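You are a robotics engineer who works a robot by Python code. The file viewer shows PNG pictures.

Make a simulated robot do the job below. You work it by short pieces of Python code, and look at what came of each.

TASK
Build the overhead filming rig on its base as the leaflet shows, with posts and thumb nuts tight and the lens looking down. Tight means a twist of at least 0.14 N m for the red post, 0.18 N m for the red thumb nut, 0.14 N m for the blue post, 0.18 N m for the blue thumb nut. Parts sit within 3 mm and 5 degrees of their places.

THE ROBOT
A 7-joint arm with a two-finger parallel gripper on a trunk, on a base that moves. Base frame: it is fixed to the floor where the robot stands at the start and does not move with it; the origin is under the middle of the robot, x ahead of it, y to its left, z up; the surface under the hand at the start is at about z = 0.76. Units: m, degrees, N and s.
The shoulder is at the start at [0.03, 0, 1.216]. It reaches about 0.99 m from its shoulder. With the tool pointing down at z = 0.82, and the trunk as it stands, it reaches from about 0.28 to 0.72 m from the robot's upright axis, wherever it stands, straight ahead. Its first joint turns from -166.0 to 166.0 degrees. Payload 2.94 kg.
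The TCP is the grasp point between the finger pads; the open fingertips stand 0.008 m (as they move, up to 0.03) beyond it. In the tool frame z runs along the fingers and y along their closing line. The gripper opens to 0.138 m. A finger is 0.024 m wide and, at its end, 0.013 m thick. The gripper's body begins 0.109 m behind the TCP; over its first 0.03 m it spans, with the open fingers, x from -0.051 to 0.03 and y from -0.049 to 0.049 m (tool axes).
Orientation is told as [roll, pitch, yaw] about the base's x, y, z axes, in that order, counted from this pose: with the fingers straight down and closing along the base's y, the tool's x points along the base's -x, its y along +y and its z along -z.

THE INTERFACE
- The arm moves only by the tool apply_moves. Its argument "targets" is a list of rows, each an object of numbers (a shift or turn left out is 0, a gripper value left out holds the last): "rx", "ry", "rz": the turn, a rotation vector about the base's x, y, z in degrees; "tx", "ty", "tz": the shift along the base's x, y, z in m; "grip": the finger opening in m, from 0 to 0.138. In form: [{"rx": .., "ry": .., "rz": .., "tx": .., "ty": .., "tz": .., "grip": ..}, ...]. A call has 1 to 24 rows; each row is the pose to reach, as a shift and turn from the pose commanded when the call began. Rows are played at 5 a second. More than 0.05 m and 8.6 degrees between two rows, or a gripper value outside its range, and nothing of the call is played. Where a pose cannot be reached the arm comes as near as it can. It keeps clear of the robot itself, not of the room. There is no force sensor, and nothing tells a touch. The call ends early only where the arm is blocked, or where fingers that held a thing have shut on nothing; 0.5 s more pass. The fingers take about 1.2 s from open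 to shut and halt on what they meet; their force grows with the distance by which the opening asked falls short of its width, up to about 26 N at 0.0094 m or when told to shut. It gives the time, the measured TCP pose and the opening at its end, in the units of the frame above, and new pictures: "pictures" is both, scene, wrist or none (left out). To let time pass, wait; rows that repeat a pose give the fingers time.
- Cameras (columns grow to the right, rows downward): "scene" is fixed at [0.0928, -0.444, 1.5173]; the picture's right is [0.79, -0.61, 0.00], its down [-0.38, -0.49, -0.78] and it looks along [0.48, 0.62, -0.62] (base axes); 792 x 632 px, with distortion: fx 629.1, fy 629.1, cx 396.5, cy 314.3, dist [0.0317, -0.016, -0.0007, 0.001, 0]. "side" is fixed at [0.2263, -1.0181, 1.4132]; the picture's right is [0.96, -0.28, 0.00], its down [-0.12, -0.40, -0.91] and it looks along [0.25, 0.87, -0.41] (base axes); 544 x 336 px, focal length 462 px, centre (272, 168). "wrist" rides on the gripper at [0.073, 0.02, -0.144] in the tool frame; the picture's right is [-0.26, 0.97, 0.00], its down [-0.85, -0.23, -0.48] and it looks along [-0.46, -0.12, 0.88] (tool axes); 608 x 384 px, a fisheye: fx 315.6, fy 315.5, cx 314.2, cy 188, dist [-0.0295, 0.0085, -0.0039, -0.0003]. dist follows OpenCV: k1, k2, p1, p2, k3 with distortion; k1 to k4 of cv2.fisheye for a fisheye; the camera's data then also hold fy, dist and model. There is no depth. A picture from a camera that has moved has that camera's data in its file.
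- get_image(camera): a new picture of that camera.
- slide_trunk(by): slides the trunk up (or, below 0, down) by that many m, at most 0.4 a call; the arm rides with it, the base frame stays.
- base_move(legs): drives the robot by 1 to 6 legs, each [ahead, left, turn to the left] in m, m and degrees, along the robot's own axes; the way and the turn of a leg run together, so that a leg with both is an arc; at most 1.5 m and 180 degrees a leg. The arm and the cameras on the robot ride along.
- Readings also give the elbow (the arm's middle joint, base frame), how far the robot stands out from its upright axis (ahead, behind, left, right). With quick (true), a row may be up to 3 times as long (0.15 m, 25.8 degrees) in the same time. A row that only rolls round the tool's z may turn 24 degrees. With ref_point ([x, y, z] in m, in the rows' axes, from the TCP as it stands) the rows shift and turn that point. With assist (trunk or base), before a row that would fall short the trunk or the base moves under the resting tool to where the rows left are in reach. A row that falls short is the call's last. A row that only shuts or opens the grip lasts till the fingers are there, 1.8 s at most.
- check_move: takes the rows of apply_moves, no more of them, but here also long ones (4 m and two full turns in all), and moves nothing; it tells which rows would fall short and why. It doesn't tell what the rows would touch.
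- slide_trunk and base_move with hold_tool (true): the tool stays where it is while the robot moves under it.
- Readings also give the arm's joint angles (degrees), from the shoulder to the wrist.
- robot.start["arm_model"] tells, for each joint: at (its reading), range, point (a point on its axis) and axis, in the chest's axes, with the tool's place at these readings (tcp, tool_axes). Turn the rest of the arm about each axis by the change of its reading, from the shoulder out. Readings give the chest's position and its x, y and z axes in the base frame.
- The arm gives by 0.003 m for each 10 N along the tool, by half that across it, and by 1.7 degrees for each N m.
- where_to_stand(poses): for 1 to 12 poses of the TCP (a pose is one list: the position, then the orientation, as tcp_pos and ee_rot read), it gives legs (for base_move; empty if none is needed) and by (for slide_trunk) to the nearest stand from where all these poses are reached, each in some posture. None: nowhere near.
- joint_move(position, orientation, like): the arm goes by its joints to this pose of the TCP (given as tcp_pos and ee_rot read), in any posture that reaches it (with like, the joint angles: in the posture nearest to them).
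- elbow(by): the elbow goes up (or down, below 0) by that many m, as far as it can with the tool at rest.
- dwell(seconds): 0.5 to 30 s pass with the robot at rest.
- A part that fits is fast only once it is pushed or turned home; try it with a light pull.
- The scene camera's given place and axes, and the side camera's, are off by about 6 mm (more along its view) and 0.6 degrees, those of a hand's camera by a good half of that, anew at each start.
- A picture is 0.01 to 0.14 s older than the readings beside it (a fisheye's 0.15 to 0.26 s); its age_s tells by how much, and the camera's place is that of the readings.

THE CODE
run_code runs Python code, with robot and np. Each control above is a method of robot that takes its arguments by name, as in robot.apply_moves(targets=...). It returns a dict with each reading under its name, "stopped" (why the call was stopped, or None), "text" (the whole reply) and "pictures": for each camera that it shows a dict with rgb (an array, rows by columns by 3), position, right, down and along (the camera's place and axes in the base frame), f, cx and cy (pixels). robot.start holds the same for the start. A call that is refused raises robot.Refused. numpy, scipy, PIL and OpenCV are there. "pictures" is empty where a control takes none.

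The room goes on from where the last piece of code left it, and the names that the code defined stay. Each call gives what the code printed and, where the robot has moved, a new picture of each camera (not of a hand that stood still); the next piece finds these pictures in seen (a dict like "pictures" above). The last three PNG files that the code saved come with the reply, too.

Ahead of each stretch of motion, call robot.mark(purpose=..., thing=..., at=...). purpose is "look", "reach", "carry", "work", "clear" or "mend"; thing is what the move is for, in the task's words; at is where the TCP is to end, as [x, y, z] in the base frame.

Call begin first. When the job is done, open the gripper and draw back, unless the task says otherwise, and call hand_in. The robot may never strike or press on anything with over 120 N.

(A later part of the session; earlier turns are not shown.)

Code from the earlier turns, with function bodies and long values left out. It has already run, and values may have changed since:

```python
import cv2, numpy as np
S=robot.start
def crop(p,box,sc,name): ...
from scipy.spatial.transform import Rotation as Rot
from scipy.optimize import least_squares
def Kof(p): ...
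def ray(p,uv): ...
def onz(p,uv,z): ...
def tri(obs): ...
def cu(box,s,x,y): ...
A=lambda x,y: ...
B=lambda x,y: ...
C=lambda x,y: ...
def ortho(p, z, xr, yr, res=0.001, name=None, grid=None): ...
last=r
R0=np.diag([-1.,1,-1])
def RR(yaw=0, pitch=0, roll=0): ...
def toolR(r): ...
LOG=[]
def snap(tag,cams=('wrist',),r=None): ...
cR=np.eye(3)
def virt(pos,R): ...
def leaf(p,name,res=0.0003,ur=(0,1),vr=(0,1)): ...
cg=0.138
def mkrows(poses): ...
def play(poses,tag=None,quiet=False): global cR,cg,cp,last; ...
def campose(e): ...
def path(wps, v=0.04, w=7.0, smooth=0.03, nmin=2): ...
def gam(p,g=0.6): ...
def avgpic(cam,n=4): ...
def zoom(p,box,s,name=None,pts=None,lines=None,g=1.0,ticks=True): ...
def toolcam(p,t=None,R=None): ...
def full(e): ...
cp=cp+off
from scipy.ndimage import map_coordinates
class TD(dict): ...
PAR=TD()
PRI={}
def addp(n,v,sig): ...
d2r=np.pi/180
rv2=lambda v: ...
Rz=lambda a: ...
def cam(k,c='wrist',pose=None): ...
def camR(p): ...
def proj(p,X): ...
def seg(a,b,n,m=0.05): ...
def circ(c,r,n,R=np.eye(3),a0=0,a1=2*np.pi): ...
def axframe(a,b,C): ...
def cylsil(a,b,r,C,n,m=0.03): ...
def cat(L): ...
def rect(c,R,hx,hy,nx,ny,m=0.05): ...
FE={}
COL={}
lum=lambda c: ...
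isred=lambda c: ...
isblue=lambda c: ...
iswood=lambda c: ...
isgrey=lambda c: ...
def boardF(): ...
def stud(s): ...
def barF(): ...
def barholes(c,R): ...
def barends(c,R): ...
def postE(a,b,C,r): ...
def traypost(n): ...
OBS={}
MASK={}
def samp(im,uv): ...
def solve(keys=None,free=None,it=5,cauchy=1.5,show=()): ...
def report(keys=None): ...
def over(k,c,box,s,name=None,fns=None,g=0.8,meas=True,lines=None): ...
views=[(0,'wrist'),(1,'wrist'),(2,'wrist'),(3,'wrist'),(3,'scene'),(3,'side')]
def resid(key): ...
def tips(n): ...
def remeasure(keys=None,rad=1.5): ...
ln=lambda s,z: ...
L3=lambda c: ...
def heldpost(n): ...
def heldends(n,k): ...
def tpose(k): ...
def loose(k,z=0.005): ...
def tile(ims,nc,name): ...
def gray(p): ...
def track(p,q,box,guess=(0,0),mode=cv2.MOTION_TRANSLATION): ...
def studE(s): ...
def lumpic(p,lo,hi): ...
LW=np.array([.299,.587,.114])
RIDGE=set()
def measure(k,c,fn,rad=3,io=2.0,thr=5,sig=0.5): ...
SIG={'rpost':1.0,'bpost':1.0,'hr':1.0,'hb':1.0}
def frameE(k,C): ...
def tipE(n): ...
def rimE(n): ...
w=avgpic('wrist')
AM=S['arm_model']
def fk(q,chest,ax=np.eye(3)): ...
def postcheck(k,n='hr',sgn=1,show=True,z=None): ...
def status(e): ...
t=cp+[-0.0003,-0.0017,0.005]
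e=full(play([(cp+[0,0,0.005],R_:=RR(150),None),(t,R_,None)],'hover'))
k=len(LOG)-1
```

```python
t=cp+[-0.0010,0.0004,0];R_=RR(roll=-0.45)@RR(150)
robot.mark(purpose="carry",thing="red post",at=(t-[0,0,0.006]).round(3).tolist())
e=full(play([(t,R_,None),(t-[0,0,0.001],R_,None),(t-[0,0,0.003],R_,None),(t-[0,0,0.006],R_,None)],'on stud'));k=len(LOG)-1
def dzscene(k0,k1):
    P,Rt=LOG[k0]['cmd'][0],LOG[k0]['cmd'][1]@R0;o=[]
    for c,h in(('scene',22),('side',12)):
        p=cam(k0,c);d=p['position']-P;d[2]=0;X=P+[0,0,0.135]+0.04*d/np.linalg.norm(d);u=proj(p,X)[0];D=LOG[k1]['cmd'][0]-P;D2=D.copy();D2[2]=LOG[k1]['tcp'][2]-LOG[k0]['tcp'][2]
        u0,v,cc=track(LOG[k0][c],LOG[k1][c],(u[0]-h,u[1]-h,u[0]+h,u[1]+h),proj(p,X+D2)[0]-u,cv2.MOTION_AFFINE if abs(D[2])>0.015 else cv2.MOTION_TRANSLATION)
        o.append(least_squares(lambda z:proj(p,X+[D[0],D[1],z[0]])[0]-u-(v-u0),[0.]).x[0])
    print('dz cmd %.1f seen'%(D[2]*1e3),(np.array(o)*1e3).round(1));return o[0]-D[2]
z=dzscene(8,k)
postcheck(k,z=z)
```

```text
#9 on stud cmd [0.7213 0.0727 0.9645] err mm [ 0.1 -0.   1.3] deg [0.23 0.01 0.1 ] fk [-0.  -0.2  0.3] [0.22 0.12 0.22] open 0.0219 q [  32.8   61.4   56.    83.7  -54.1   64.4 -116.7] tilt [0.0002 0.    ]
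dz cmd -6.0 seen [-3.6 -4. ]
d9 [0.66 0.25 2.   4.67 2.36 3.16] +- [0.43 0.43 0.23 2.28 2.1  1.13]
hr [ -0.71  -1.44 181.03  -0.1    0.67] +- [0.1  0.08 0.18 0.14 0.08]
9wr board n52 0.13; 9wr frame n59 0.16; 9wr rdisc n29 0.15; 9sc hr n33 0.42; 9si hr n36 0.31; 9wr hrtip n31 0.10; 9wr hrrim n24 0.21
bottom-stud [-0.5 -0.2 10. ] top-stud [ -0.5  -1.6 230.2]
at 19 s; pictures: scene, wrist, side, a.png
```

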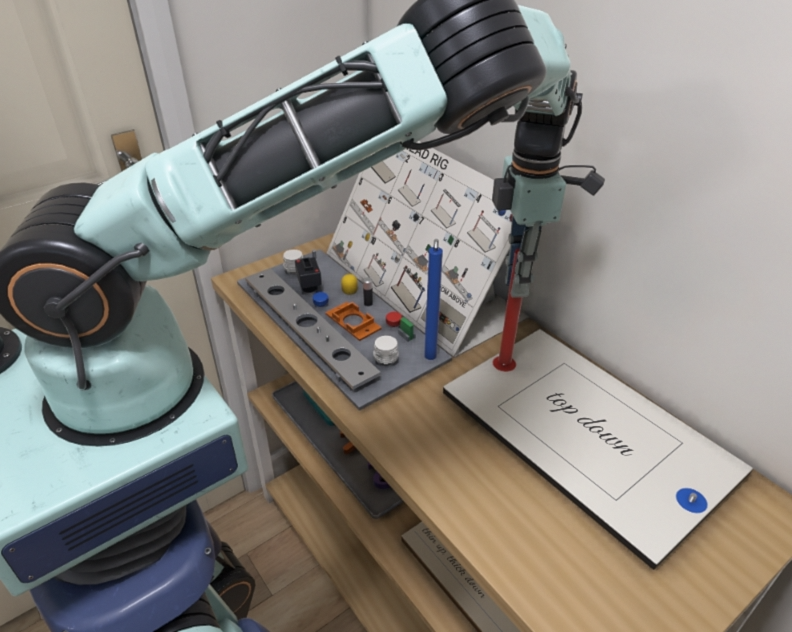

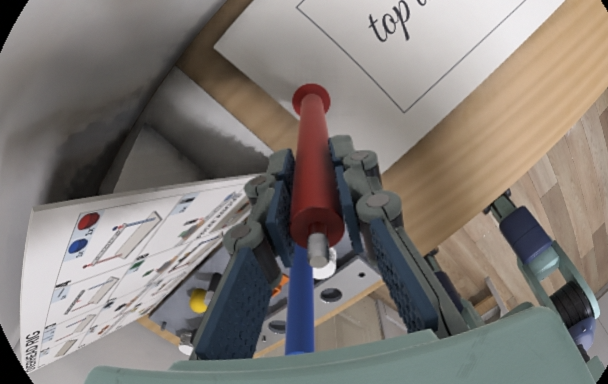

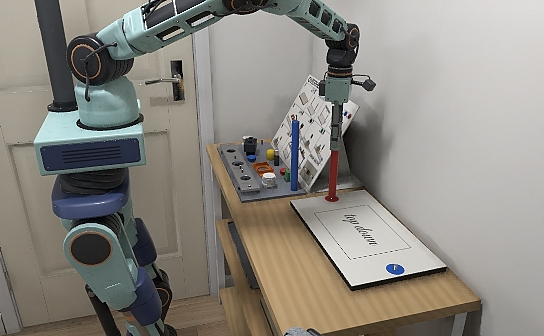

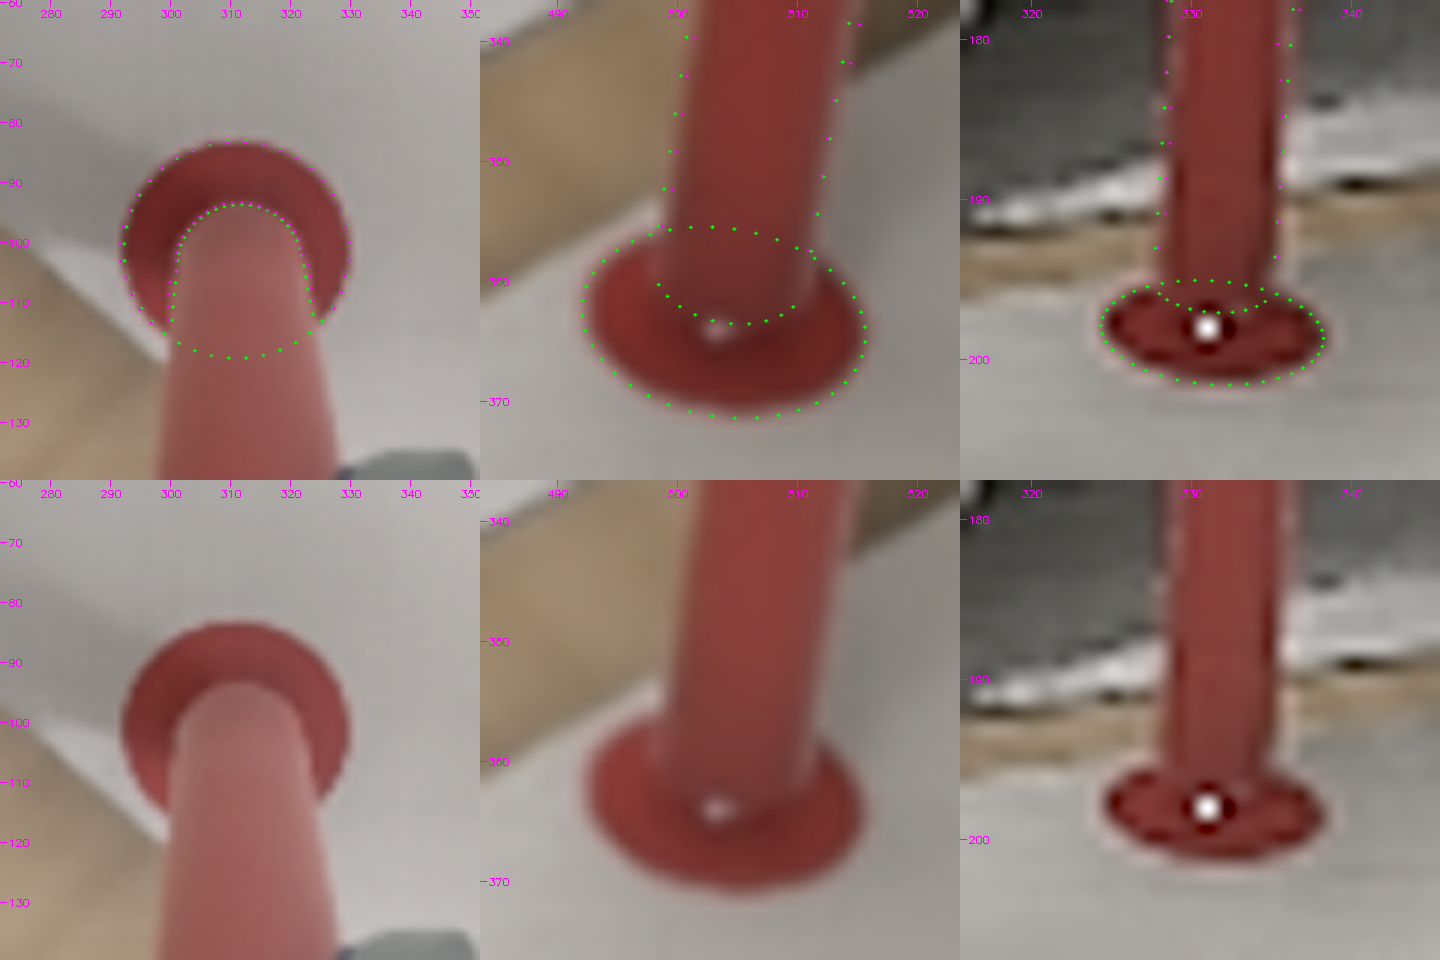

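```python
def dzscene(k0,k1,cams=(('scene',22),('side',12))):
    P,Ra=LOG[k0]['cmd'];P1,Rb=LOG[k1]['cmd'];o=[]
    for c,h in cams:
        p=cam(k0,c);d=p['position']-P;d[2]=0;X=P+[0,0,0.135]+0.04*d/np.linalg.norm(d);u=proj(p,X)[0];X1=P1+Rb@Ra.T@(X-P)
        g=(LOG[k1]['tcp'][2]-P1[2])-(LOG[k0]['tcp'][2]-P[2])
        try:
            u0,v,cc=track(LOG[k0][c],LOG[k1][c],(u[0]-h,max(0,u[1]-h),u[0]+h,u[1]+h),proj(p,X1+[0,0,g])[0]-u,cv2.MOTION_AFFINE if abs(P1[2]-P[2])>0.015 else cv2.MOTION_TRANSLATION)
            o.append(least_squares(lambda z:proj(p,X1+[0,0,z[0]])[0]-u-(v-u0),[0.]).x[0])
        except Exception as ex: o.append(np.nan)
    print('dz cmd %.1f, held back'%((P1-P)[2]*1e3),(np.array(o)*1e3).round(1));return o[0]
dzscene(8,7);dzscene(8,9);dzscene(8,6)
t=cp.copy()
robot.mark(purpose="carry",thing="red post",at=(t-[0,0,0.006]).round(3).tolist())
e=full(play([(t-[0,0,0.003],R_,None),(t-[0,0,0.006],R_,None)],'on thread'));k=len(LOG)-1
z=dzscene(8,k)
postcheck(k,z=z)
```

```text
dz cmd -5.0, held back [4.3 4.4]
dz cmd -6.0, held back [1.9 1.5]
dz cmd 39.5, held back [1.2 0.8]
#10 on thread cmd [0.7213 0.0727 0.9585] err mm [ 1.1 -0.   5.1] deg [ 0.18 -0.07  0.2 ] fk [0.9 1.  4.3] [0.19 0.01 0.16] open 0.0219 q [  32.5   61.6   55.7   83.6  -54.2   64.1 -116.5] tilt [-0.0006  0.0002]
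dz cmd -12.0, held back [5.3 5. ]
d10 [ 0.67  0.79  4.44 10.26  1.98  2.28] +- [0.43 0.43 0.24 2.31 2.12 1.15]
hr [  0.19  -0.79 181.03  -0.54   0.31] +- [0.1  0.08 0.18 0.14 0.08]
10wr board n50 0.18; 10wr frame n59 0.19; 10wr rdisc n30 0.14; 10sc hr n33 0.30; 10si hr n36 0.31; 10wr hrtip n32 0.09; 10wr hrrim n24 0.22
bottom-stud [0.1 0.4 6.4] top-stud [ -0.7  -0.8 226.7]
at 20 s; pictures: scene, wrist, side, a.png
```

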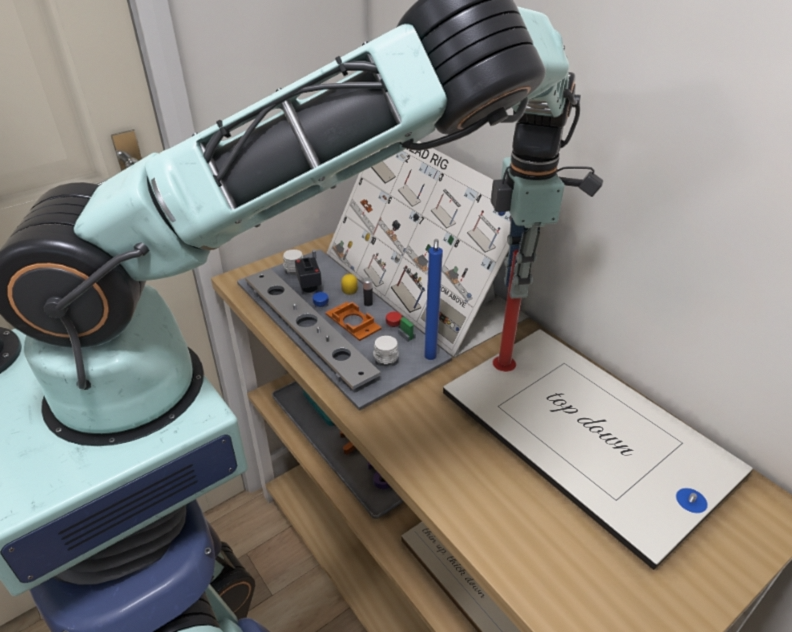

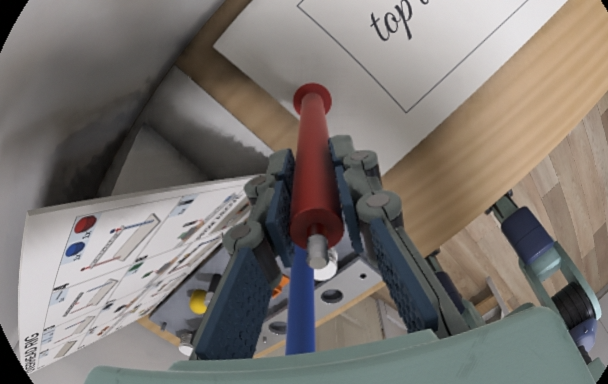

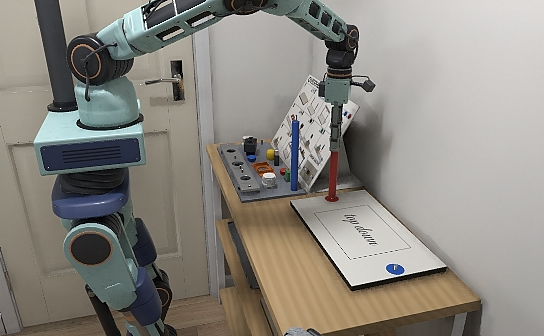

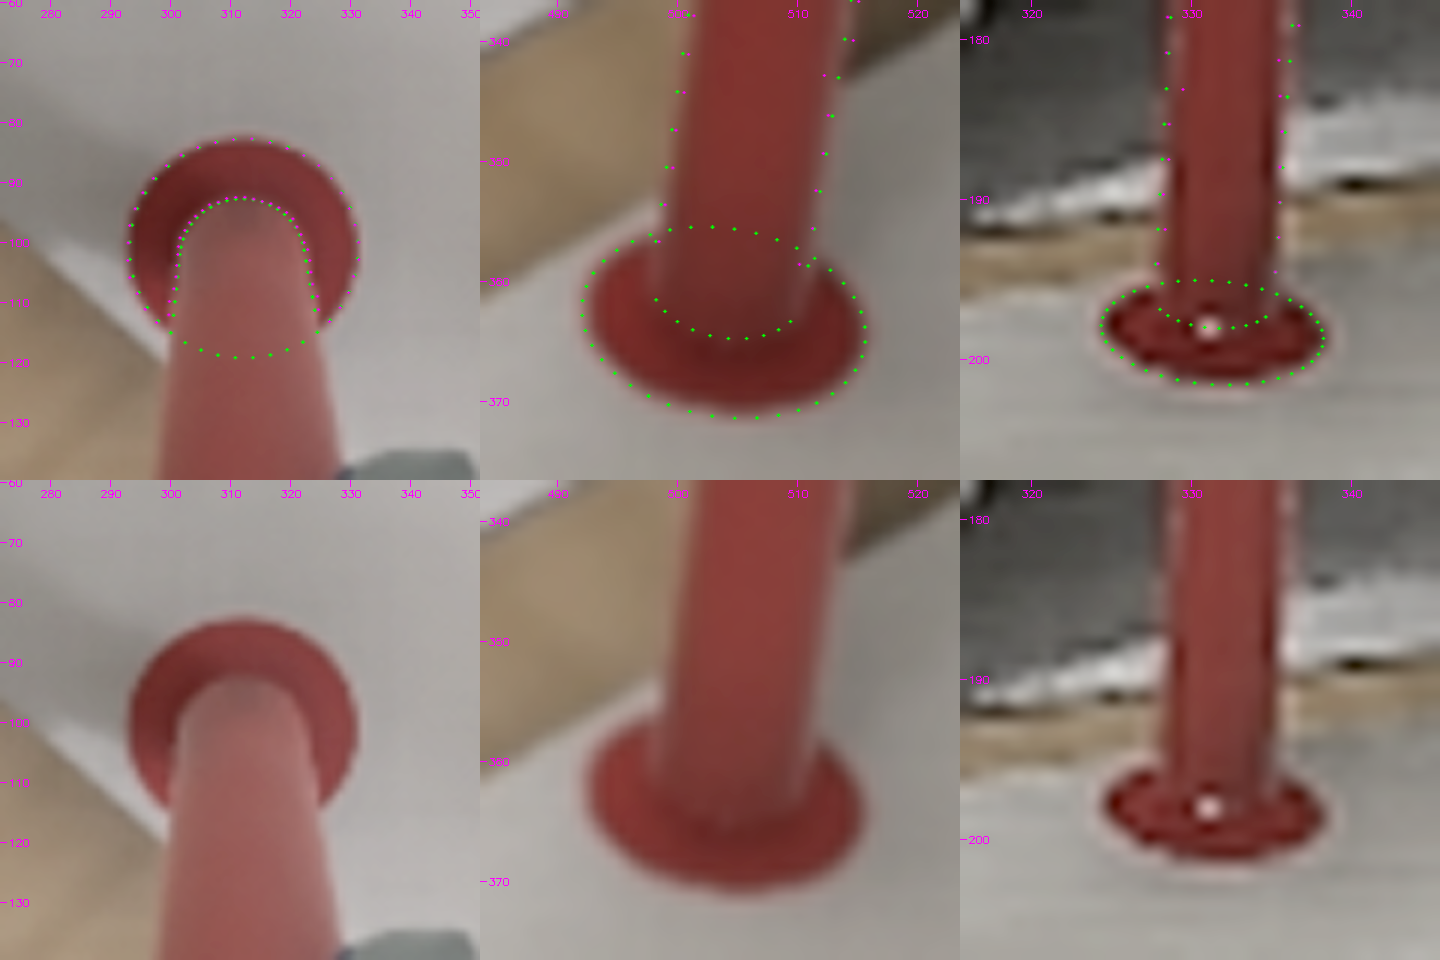

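```python
def roll(y0,y1,pos=None,step=23.5,g=None):
    pos=cp if pos is None else pos;D=y1-y0;n=int(np.ceil(abs(D)/step+1.0))
    sp=np.minimum(1,np.minimum(np.arange(1,n+1),np.arange(n,0,-1))/2.0);s=np.cumsum(sp)/sp.sum()
    return [(pos.copy(),RR(y0+D*x),g) for x in s]
def spin(y0,y1,tag,quiet=False):
    # rows are rotation vectors from the call's start, so give them unwrapped
    global cR,last
    D=y1-y0;n=int(np.ceil(abs(D)/23.5+1.0));sp=np.minimum(1,np.minimum(np.arange(1,n+1),np.arange(n,0,-1))/2.0);s=np.cumsum(sp)/sp.sum()
    r=robot.apply_moves(targets=[dict(rz=float(D*x)) for x in s]);last=r;cR=RR(D)@cR
    e=snap(tag)
    if r['stopped']: print('STOPPED',r['text']);raise RuntimeError
    if not quiet: status(e)
    return e
t=np.array([0.7215,0.0738,0.9592])
robot.mark(purpose="work",thing="red post",at=t.round(3).tolist())
print(robot.check_move(targets=[dict(rz=-20.*i) for i in range(1,15)])['text'])
e=full(play([(t,RR(142),None)],'start turn'))
e=full(spin(142,-130,'stroke 1'));k=len(LOG)-1;print(last['text'])
postcheck(k)
```

```text
every row is in reach
#11 start turn cmd [0.7215 0.0738 0.9592] err mm [ 0.8 -1.   4.3] deg [-0.12 -0.16  0.  ] fk [0.2 0.2 3.2] [-0.13 -0.11 -0.04] open 0.0219 q [  32.    60.7   54.3   83.9  -52.8   63.  -108.9] tilt [-0.0005  0.0001]
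#12 stroke 1 cmd [0.7215 0.0738 0.9592] err mm [1.2 0.3 2.6] deg [-0.01  0.14  0.1 ] fk [-0.1 -0.9  2. ] [-0.03  0.25 -0.06] open 0.0219 q [ -1.5  47.2  -1.9  83.5   1.8  49.6 129.1] tilt [-0.0002  0.0001]
time: 23.7
tcp_pos: [0.7227, 0.0741, 0.9618]
ee_rot: [-0.1, -0.1, -129.9]
opening: 0.0219
joint angles: [-1.5, 47.2, -1.9, 83.5, 1.8, 49.6, 129.1]
elbow: [0.4363, 0.0783, 1.4386]
joints allow a turn about the tool's z of: [80.0, -340.0]
trunk travel left (down, up): [-0.436, 0.017]
robot x, y, heading: [0.1208, 0.0695, 0.1]
stands out: [0.689, 0.283, 0.283, 0.283]
chest position: [0.1174, 0.0705, 1.2157]
chest axes: [[1.0, 0.0, 0.0002], [0.0, 1.0, -0.0001], [-0.0002, 0.0001, 1.0]]
d12 [ 0.33 -0.08  0.18  2.67  1.68  8.48] +- [0.39 0.22 0.44 1.32 1.94 0.58]
hr [  0.06   0.61 181.1   -0.76  -0.12] +- [0.13 0.1  0.2  0.16 0.1 ]
12wr board n92 0.16; 12wr frame n83 0.15; 12wr rdisc n29 0.17; 12sc hr n31 0.39; 12si hr n34 0.41; 12wr hrtip n20 0.15; 12wr hrrim n13 0.14
bottom-stud [-0.1 -0.3  2.8] top-stud [ -0.8  -1.1 223.1]
at 24 s; pictures: scene, wrist, side, a.png
```

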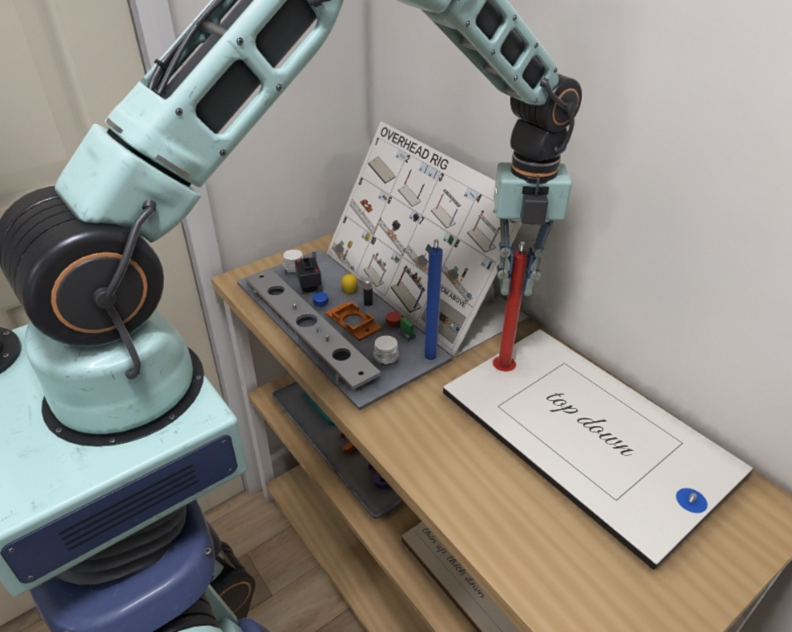

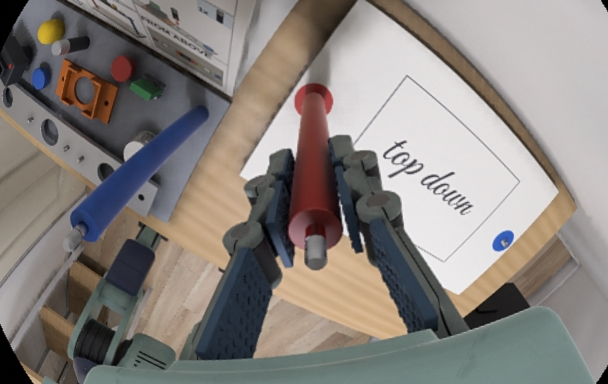

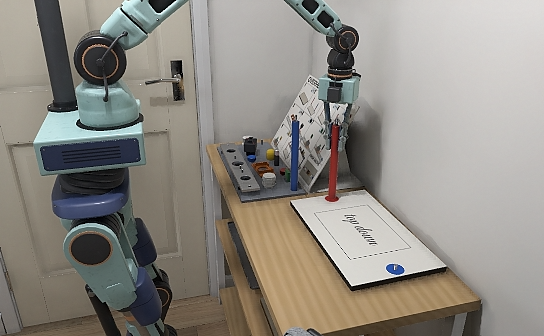

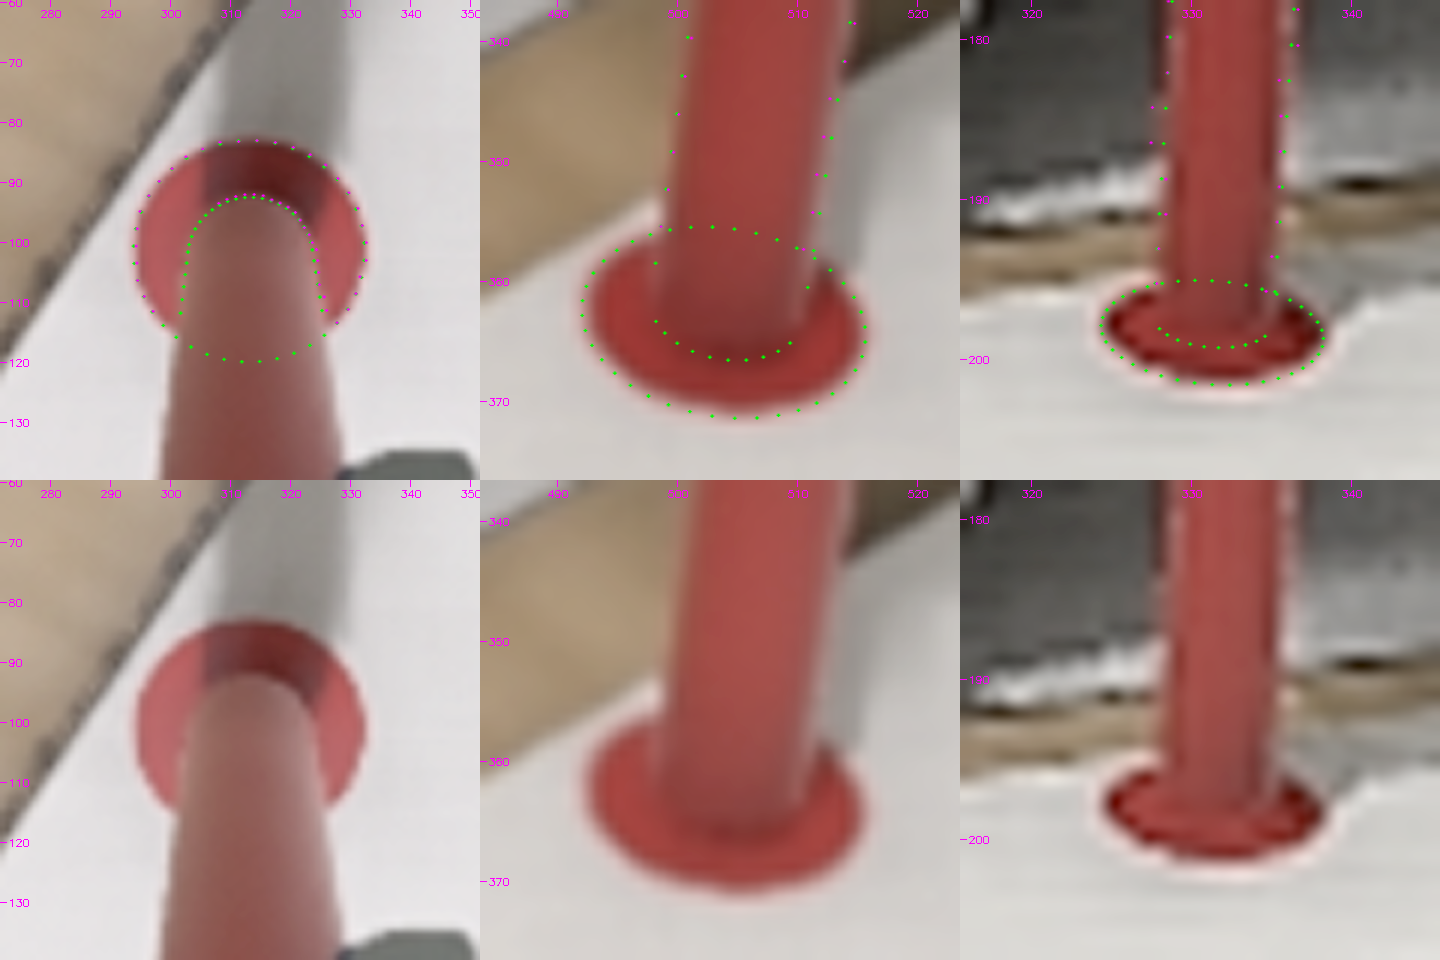

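```python
for box in((670,480,715,520),(540,385,640,460),(435,375,470,405),(640,545,675,575)):
    print(track(LOG[3]['scene'],LOG[12]['scene'],box))
MASK[(12,'wrist','bar')]=lambda u,i:np.abs((u[:,1]-170)+(u[:,0]-135)*0.85)>22;MASK[(12,'wrist','barholes')]=MASK[(12,'wrist','bar')]
for k in(7,8,9,10):
    for q in [q for q in OBS if q[0]==k]: OBS.pop(q)
addp('d12',[0,0,0.002,0,0,0],[.0007]*3+[.15*d2r]*3)
for rad in(3,1.5):
    for fn in('bar','barholes','barends','bpost','board','frame','rdisc','bdisc'): measure(12,'wrist',fn,rad)
    solve(it=3,show=['wm','wi','scenem','board','boardsz','postsz','bar','bpost','hr']+['d%d'%i for i in range(13)] if rad<2 else ())
report([q for q in OBS if q[0]==12])
def standpost(n,sgn):
    def f(k,C):
        r,_,L=PAR['postsz'];h=PAR[n];a=stud(sgn)+[0,0,h[2]];b=a+[h[0],h[1],L];F,d=axframe(a,b,C)
        return postE(a,b,C,r)
    return f
addp('sr',[0,0,0.004],0.003);FE['sr']=standpost('sr',1);COL['sr']=COL['rpost']
p=cam(12,'scene');ims=[]
for k,X in((12,stud(1)+[0,0,0.004]),(12,np.r_[PAR['bpost'],PAR['postsz'][1]]),(3,np.r_[PAR['rpost'],PAR['postsz'][1]])):
    T=X+[0,0,PAR['postsz'][2]];u=proj(p,T)[0]
    ims.append(zoom(LOG[k]['scene'],(u[0]-12,u[1]-18,u[0]+12,u[1]+12),20,g=.7,lines=[proj(p,circ(T,0.011,40)[0]),proj(p,circ(T+[0,0,0.02],0.004,40)[0])]))
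tile(ims,3,'a.png');over(12,'wrist',(0,0,608,300),2.6,'b.png');
```

```text
(array([692. , 499.5]), array([692.0278, 499.5238]), 0.9998012885941063)
(array([589.5, 422. ]), array([589.5025, 422.0285]), 0.9992218069991008)
(array([452. , 389.5]), array([451.9762, 389.567 ]), 0.9991551090452757)
(array([657. , 559.5]), array([657.0709, 559.5876]), 0.9996196995862177)
wm [-0.98 -1.87  2.9  -8.99 -3.93 -1.74] +- [0.39 0.25 0.85 1.48 1.29 1.28]
wi [ -0.07 190.12 315.52] +- [  0.69 410.34 292.41]
scenem [-4.56 -1.93 -0.66 -0.96 -4.92  6.56] +- [1.45 1.34 1.53 0.97 1.34 1.28]
board [ 726.1  -101.39  775.78   23.32] +- [0.48 0.46 0.91 1.13]
boardsz [120.34 200.53 175.59  20.2 ] +- [0.19 0.24 0.2  0.14]
postsz [ 10.82 768.42 220.43] +- [0.08 0.99 0.53]
bar [504.74 368.55 787.63  -2.03] +- [0.41 0.41 0.93 1.15]
bpost [638.44 172.39] +- [0.35 0.33]
hr [ -0.39  -1.61 182.04  -0.88   0.65] +- [0.38 0.23 1.02 0.5  0.24]
d0 [ 0.24  0.44 -0.33 -0.36  0.45  1.16] +- [0.5  0.48 0.42 0.99 1.15 0.83]
d1 [ 0.17  0.27 -0.3  -0.82  0.22  1.11] +- [0.47 0.42 0.37 0.98 1.18 0.8 ]
d2 [-0.06  0.04 -0.6   1.87 -0.79 -0.79] +- [0.54 0.41 0.43 1.05 1.2  1.07]
d3 [-0.59 -0.87 -0.4  -2.02 -0.26 -5.17] +- [0.49 0.47 0.51 1.22 1.39 0.94]
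d4 [ 0.58  0.46  0.26 -0.8  -0.38  0.  ] +- [0.52 0.48 0.56 1.38 1.62 1.75]
d6 [-0.17 -0.04  2.32 -2.91  4.39  0.7 ] +- [0.49 0.46 0.42 1.38 1.34 1.06]
d12 [-0.17 -0.3   1.07  3.78  0.13  7.68] +- [0.49 0.41 0.34 1.02 1.45 0.84]
12wr board n92 0.10; 12wr frame n83 0.11; 12wr rdisc n29 0.12; 12wr bar n37 0.10; 12wr barholes n44 0.08; 12wr barends n12 0.10; 12wr bpost n59 0.27; 12wr bdisc n37 0.09
at 24 s; pictures: a.png, b.png
```

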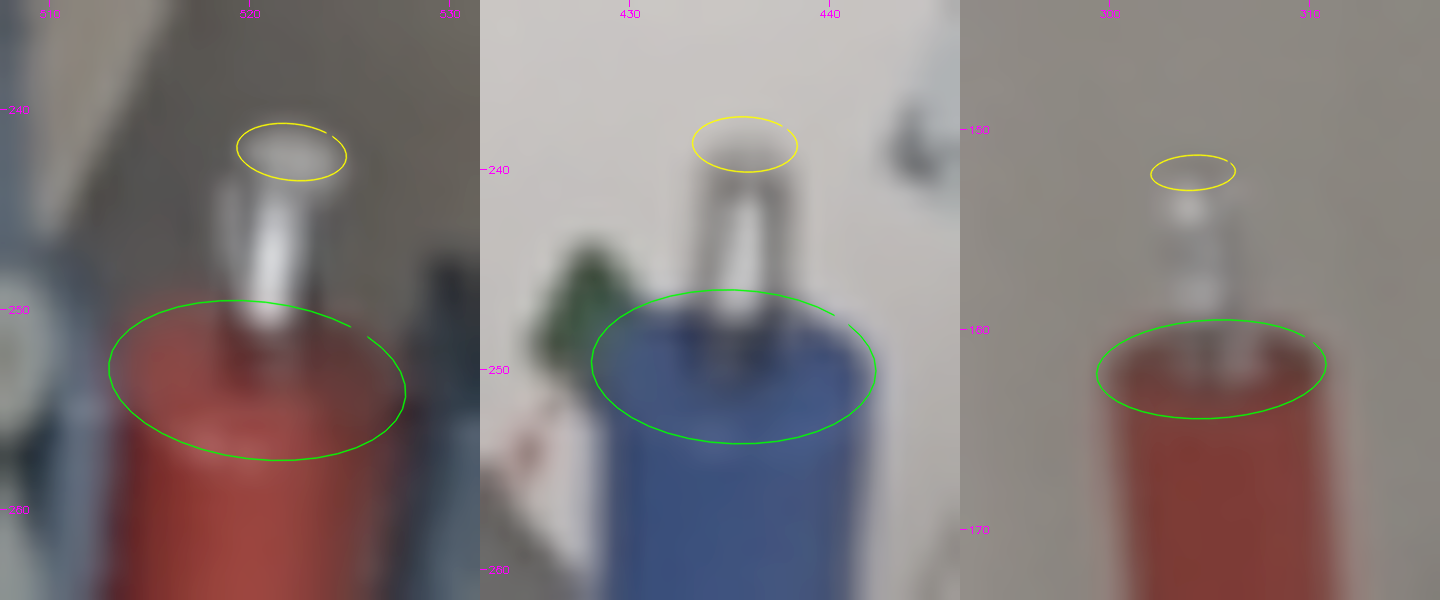

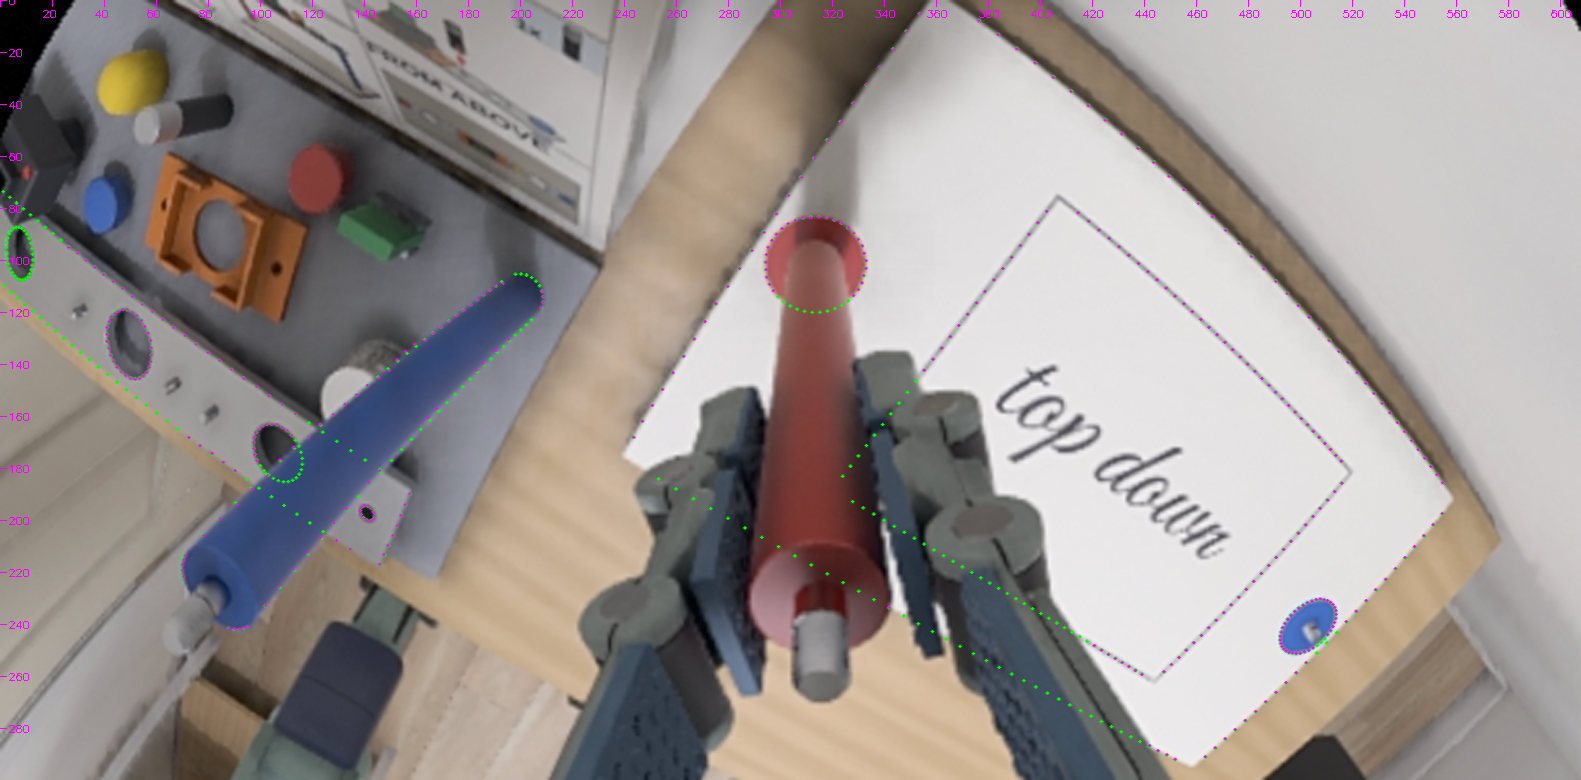

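```python
def turnrows(D,dz=0,g0=None,gend=None):
    rows=[] if g0 is None else [dict(grip=g0)]
    sg=np.sign(D);a0=sg*min(8,abs(D));rows.append(dict(rz=float(a0),tz=dz));rem=D-a0
    if abs(rem)>1e-6:
        n=int(np.ceil(abs(rem)/23.5+0.5));sp=np.ones(n);sp[-1]=0.5
        for x in np.cumsum(sp)/sp.sum(): rows.append(dict(rz=float(a0+rem*x),tz=dz))
    if gend is not None: rows.append(dict(rows[-1],grip=gend))
    return rows
def turn(D,dz=0,g0=None,gend=None,tag='',quiet=False):
    global cp,cR,cg,last
    rows=turnrows(D,dz,g0,gend);r=robot.apply_moves(targets=rows);last=r;cR=RR(D)@cR;cp=cp+[0,0,dz]
    for g in(g0,gend):
        if g is not None: cg=g
    e=full(snap(tag))
    if r['stopped']: print('STOPPED',r['text']);raise RuntimeError
    if not quiet: status(e)
    return e
def topz(k0,k1,sgn,z=0.003):
    p=cam(k0,'scene');T=stud(sgn)+[0,0,0.22+z];u=proj(p,T)[0];s=proj(p,T+[0,0,0.001])[0]-u
    a,b,cc=track(LOG[k0]['scene'],LOG[k1]['scene'],(u[0]-5,u[1]-16,u[0]+7,u[1]+8));print('post top moved px',(b-a).round(2),'= dz mm %.2f'%((b-a)[1]/s[1]),'cc %.3f'%cc)
robot.mark(purpose="work",thing="red post",at=cp.round(3).tolist())
e=turn(300,0.001,g0=0.034,tag='rewind');print(last['time'])
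e=turn(-310,-0.0015,g0=0.0,tag='stroke 2');k=len(LOG)-1;print(last['time'])
topz(12,k,1)
T=stud(1)+[0,0,0.224];u=proj(p,T)[0]
tile([zoom(LOG[j]['scene'],(u[0]-12,u[1]-18,u[0]+12,u[1]+12),20,g=.7,lines=[proj(p,circ(T,0.011,40)[0]),proj(p,circ(T+[0,0,0.02],0.004,40)[0])]) for j in(12,13,14)],3,'a.png')
```

```text
#13 rewind cmd [0.7215 0.0738 0.9602] err mm [-0.8  0.7  0.4] deg [-0.3   0.05  0.  ] fk [-0.5 -0.4  1.1] [-0.28 -0.04 -0.03] open 0.0339 q [  34.2   63.7   59.3   84.   -57.9   66.  -134.5] tilt [0.     0.0001]
27.6
#14 stroke 2 cmd [0.7215 0.0738 0.9587] err mm [ 0.6 -0.4  1.8] deg [ 0.13 -0.15  0.  ] fk [ 0.3 -0.7  1.7] [ 0.06 -0.23 -0.01] open 0.0222 q [ -2.6  47.1  -3.6  84.    3.6  48.8 137.8] tilt [-0.0002  0.0002]
31.6
post top moved px [-0.12 -0.13] = dz mm 0.23 cc 0.854
at 32 s; pictures: scene, wrist, side, a.png
```

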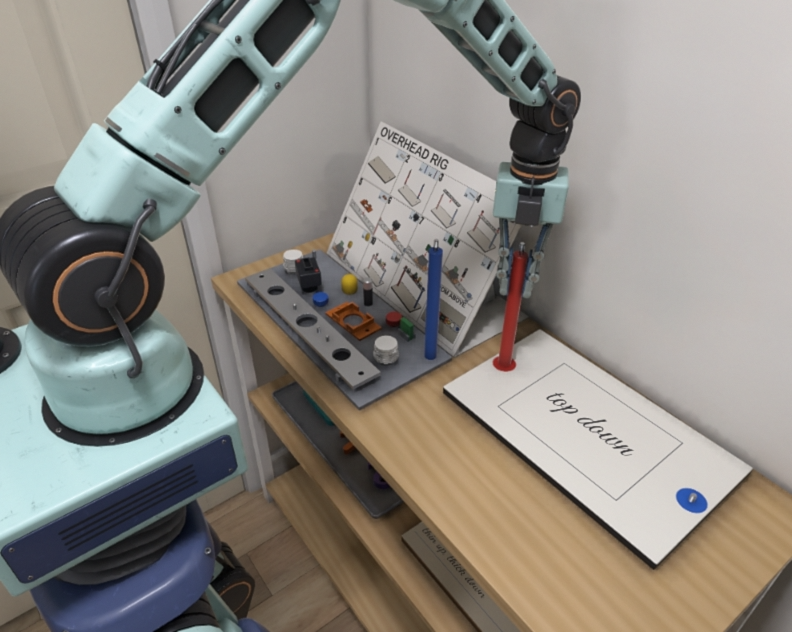

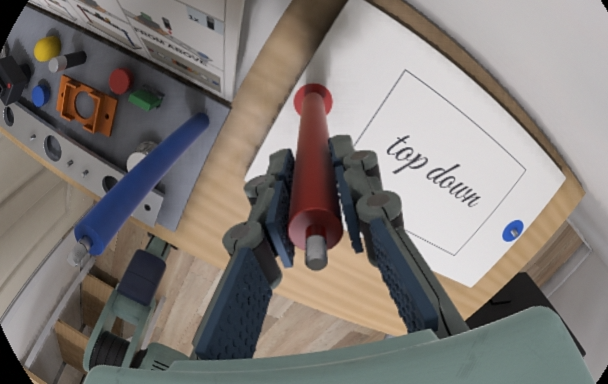

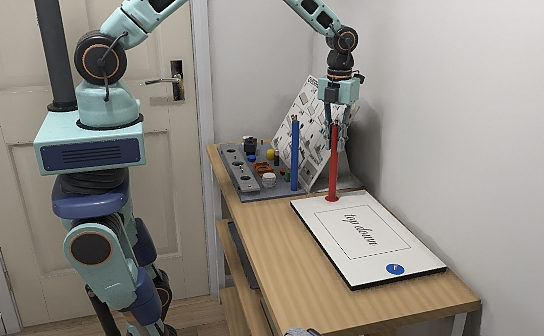

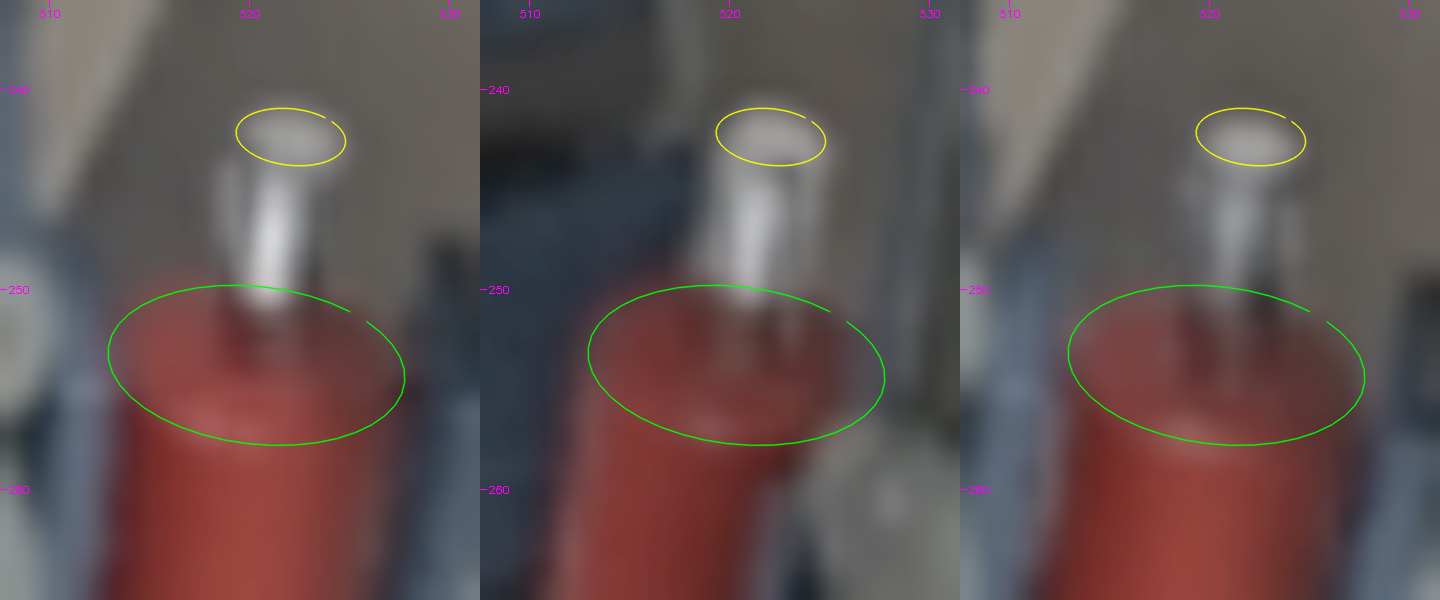

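```python
def studtop(k,sgn,z=0.003,c='scene'):
    p=cam(k,c);T=stud(sgn)+[0,0,0.24+z];u=proj(p,T)[0];Y=gray(LOG[k][c]).astype(float)
    ys=np.arange(-5,3.01,0.1);pr=np.mean([map_coordinates(Y,[u[1]+ys+0.1*dx,np.full_like(ys,u[0]+dx)],order=3) for dx in(-1,-.5,0,.5,1)],0)
    g=np.gradient(pr);i=np.argmax(g[:65]);w=np.clip(g-0.3*g[i],0,None)*(np.abs(ys-ys[i])<1.5);y=(w*ys).sum()/w.sum()
    s=(proj(p,T+[0,0,0.001])[0]-u)[1];return round(z*1e3+(y+1.2)/s,2)
print([studtop(j,1) for j in(12,13,14)])
e=turn(320,0.0015,g0=0.034,tag='rewind')
e=turn(-360,-0.0015,g0=0.0,tag='stroke 3');k=len(LOG)-1
print([studtop(j,1) for j in range(12,k+1)])
def showtop(js,sgn,name='a.png',z=0.0):
    p=cam(js[0],'scene');T=stud(sgn)+[0,0,0.22+z];u=proj(p,T)[0];v=proj(p,stud(sgn))[0];h=1 if sgn>0 else 1.3
    tile([zoom(LOG[j]['scene'],(u[0]-12*h,u[1]-20*h,u[0]+12*h,u[1]+8*h),int(16/h),g=.7,lines=[proj(p,circ(T,0.011,40)[0]),proj(p,circ(T+[0,0,0.02],0.004,40)[0])]) for j in js]+
     [zoom(LOG[j]['wrist'],(284,200,348,275),6,g=.7) for j in js],len(js),name)
showtop([12,14,15,16],1)
```

```text
[np.float64(3.92), np.float64(4.04), np.float64(3.06)]
#15 rewind cmd [0.7215 0.0738 0.9602] err mm [ 0.7 -0.6  0.6] deg [-0.1 -0.1 -0. ] fk [-0.4 -0.2  0.7] [-0.1  -0.14  0.05] open 0.0338 q [  34.7   64.3   60.3   84.1  -58.8   66.4 -144.2] tilt [0.     0.0001]
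#16 stroke 3 cmd [0.7215 0.0738 0.9587] err mm [-0.3 -0.6  0.8] deg [ 0.2 -0.1 -0.5] fk [-0.1  0.1  0.8] [ 0.13 -0.19 -0.4 ] open 0.022 q [-10.9  48.2 -16.2  84.1  16.   49.8 169.9] tilt [-0.0002  0.0003]
[np.float64(3.92), np.float64(4.04), np.float64(3.06), np.float64(3.16), np.float64(1.69)]
at 40 s; pictures: scene, wrist, side, a.png
```

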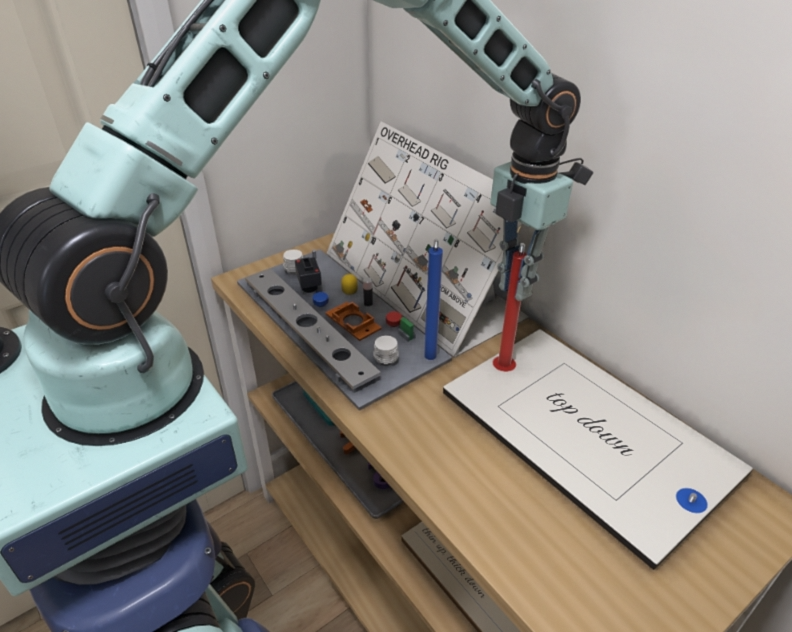

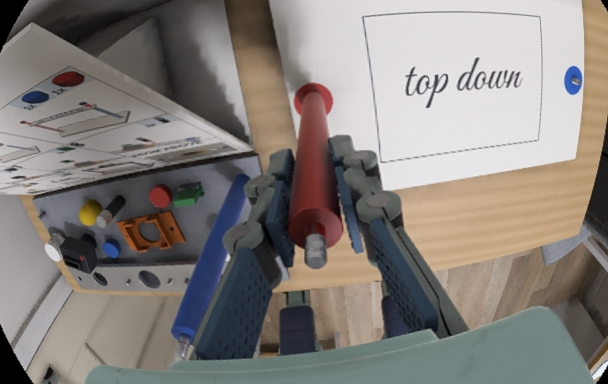

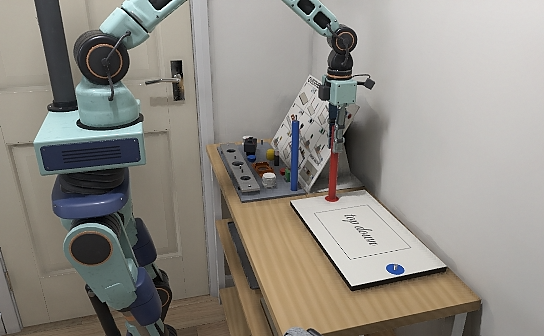

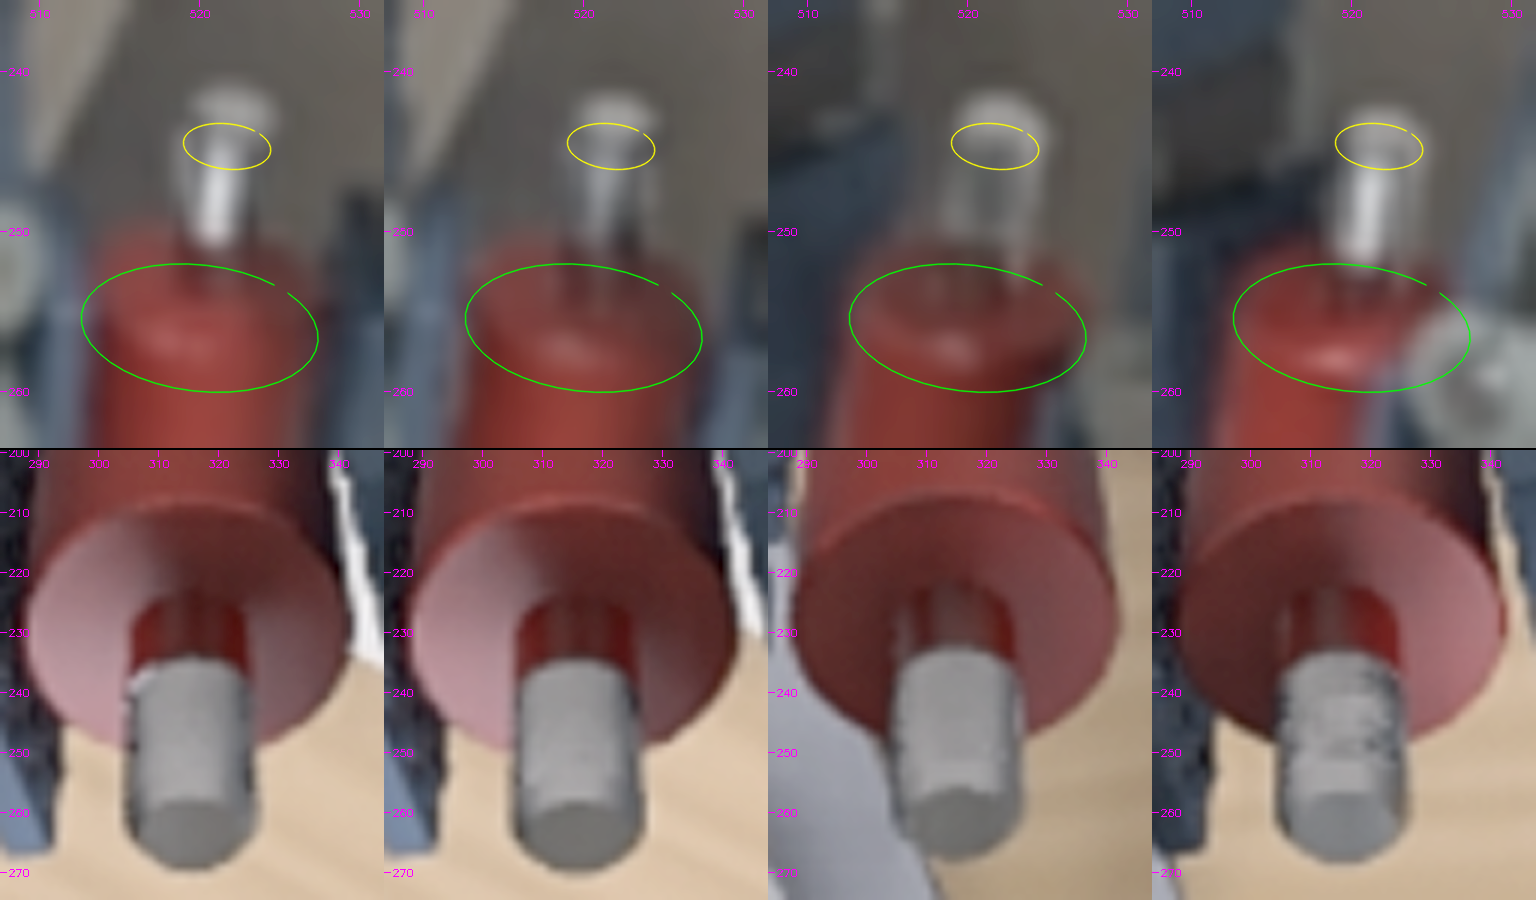

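```python
e=turn(350,0.0015,g0=0.034,tag='rewind')
e=turn(-335,-0.0015,g0=0.0,tag='stroke 4');k=len(LOG)-1
print([float(studtop(j,1)) for j in range(12,k+1)])
def wristfit(k,extra=(),show=True):
    loose(k);keys=[(k,'wrist',f) for f in('board','frame')+tuple(extra)]
    for rad in(5,2.5,1.5):
        for q in keys: measure(*q,rad)
        solve(keys,['d%d'%k],it=3,cauchy=rad)
    for q in keys: OBS.pop(q,None)
    if show: print('pose by picture #%d: mm'%k,(PAR['d%d'%k][:3]*1e3).round(1),'deg',(PAR['d%d'%k][3:]/d2r).round(2))
for j in range(13,k+1): wristfit(j)
showtop([14,16,17,18],1)
tile([zoom(LOG[j]['wrist'],(215,120,405,290),4,g=.6) for j in(16,18)],2,'b.png')
```

```text
#17 rewind cmd [0.7215 0.0738 0.9602] err mm [ 0.1 -0.3 -0.3] deg [-0.21 -0.06  0.2 ] fk [-0.3  0.7 -0.6] [-0.26  0.    0.36] open 0.034 q [  31.8   60.9   54.1   83.9  -53.    62.9 -137.1] tilt [0.0001 0.0001]
#18 stroke 4 cmd [0.7215 0.0738 0.9587] err mm [ 0.7  0.1 -0.3] deg [ 0.24 -0.14 -0.3 ] fk [0.1 0.3 0.3] [ 0.15 -0.25 -0.32] open 0.022 q [-12.2  48.5 -18.2  84.1  18.   50.  153.5] tilt [0.0006 0.0002]
[3.92, 4.04, 3.06, 3.16, 1.69, 1.78, 0.13]
pose by picture #13: mm [ 2.6 -0.1 -0.1] deg [-0.07  0.52 -0.11]
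pose by picture #14: mm [ 6.   0.7 -1.2] deg [-0.04  1.77  3.57]
pose by picture #15: mm [ 1.2  0.3 -0.7] deg [ 0.01  0.53 -1.54]
pose by picture #16: mm [ 2.3  0.8 -1.2] deg [0.08 0.42 6.02]
pose by picture #17: mm [ 2.7  1.  -1.1] deg [ 0.19  0.42 -1.39]
pose by picture #18: mm [ 1.5  0.6 -1.7] deg [ 0.08  0.18 -0.15]
at 49 s; pictures: scene, wrist, side, a.png, b.png
```

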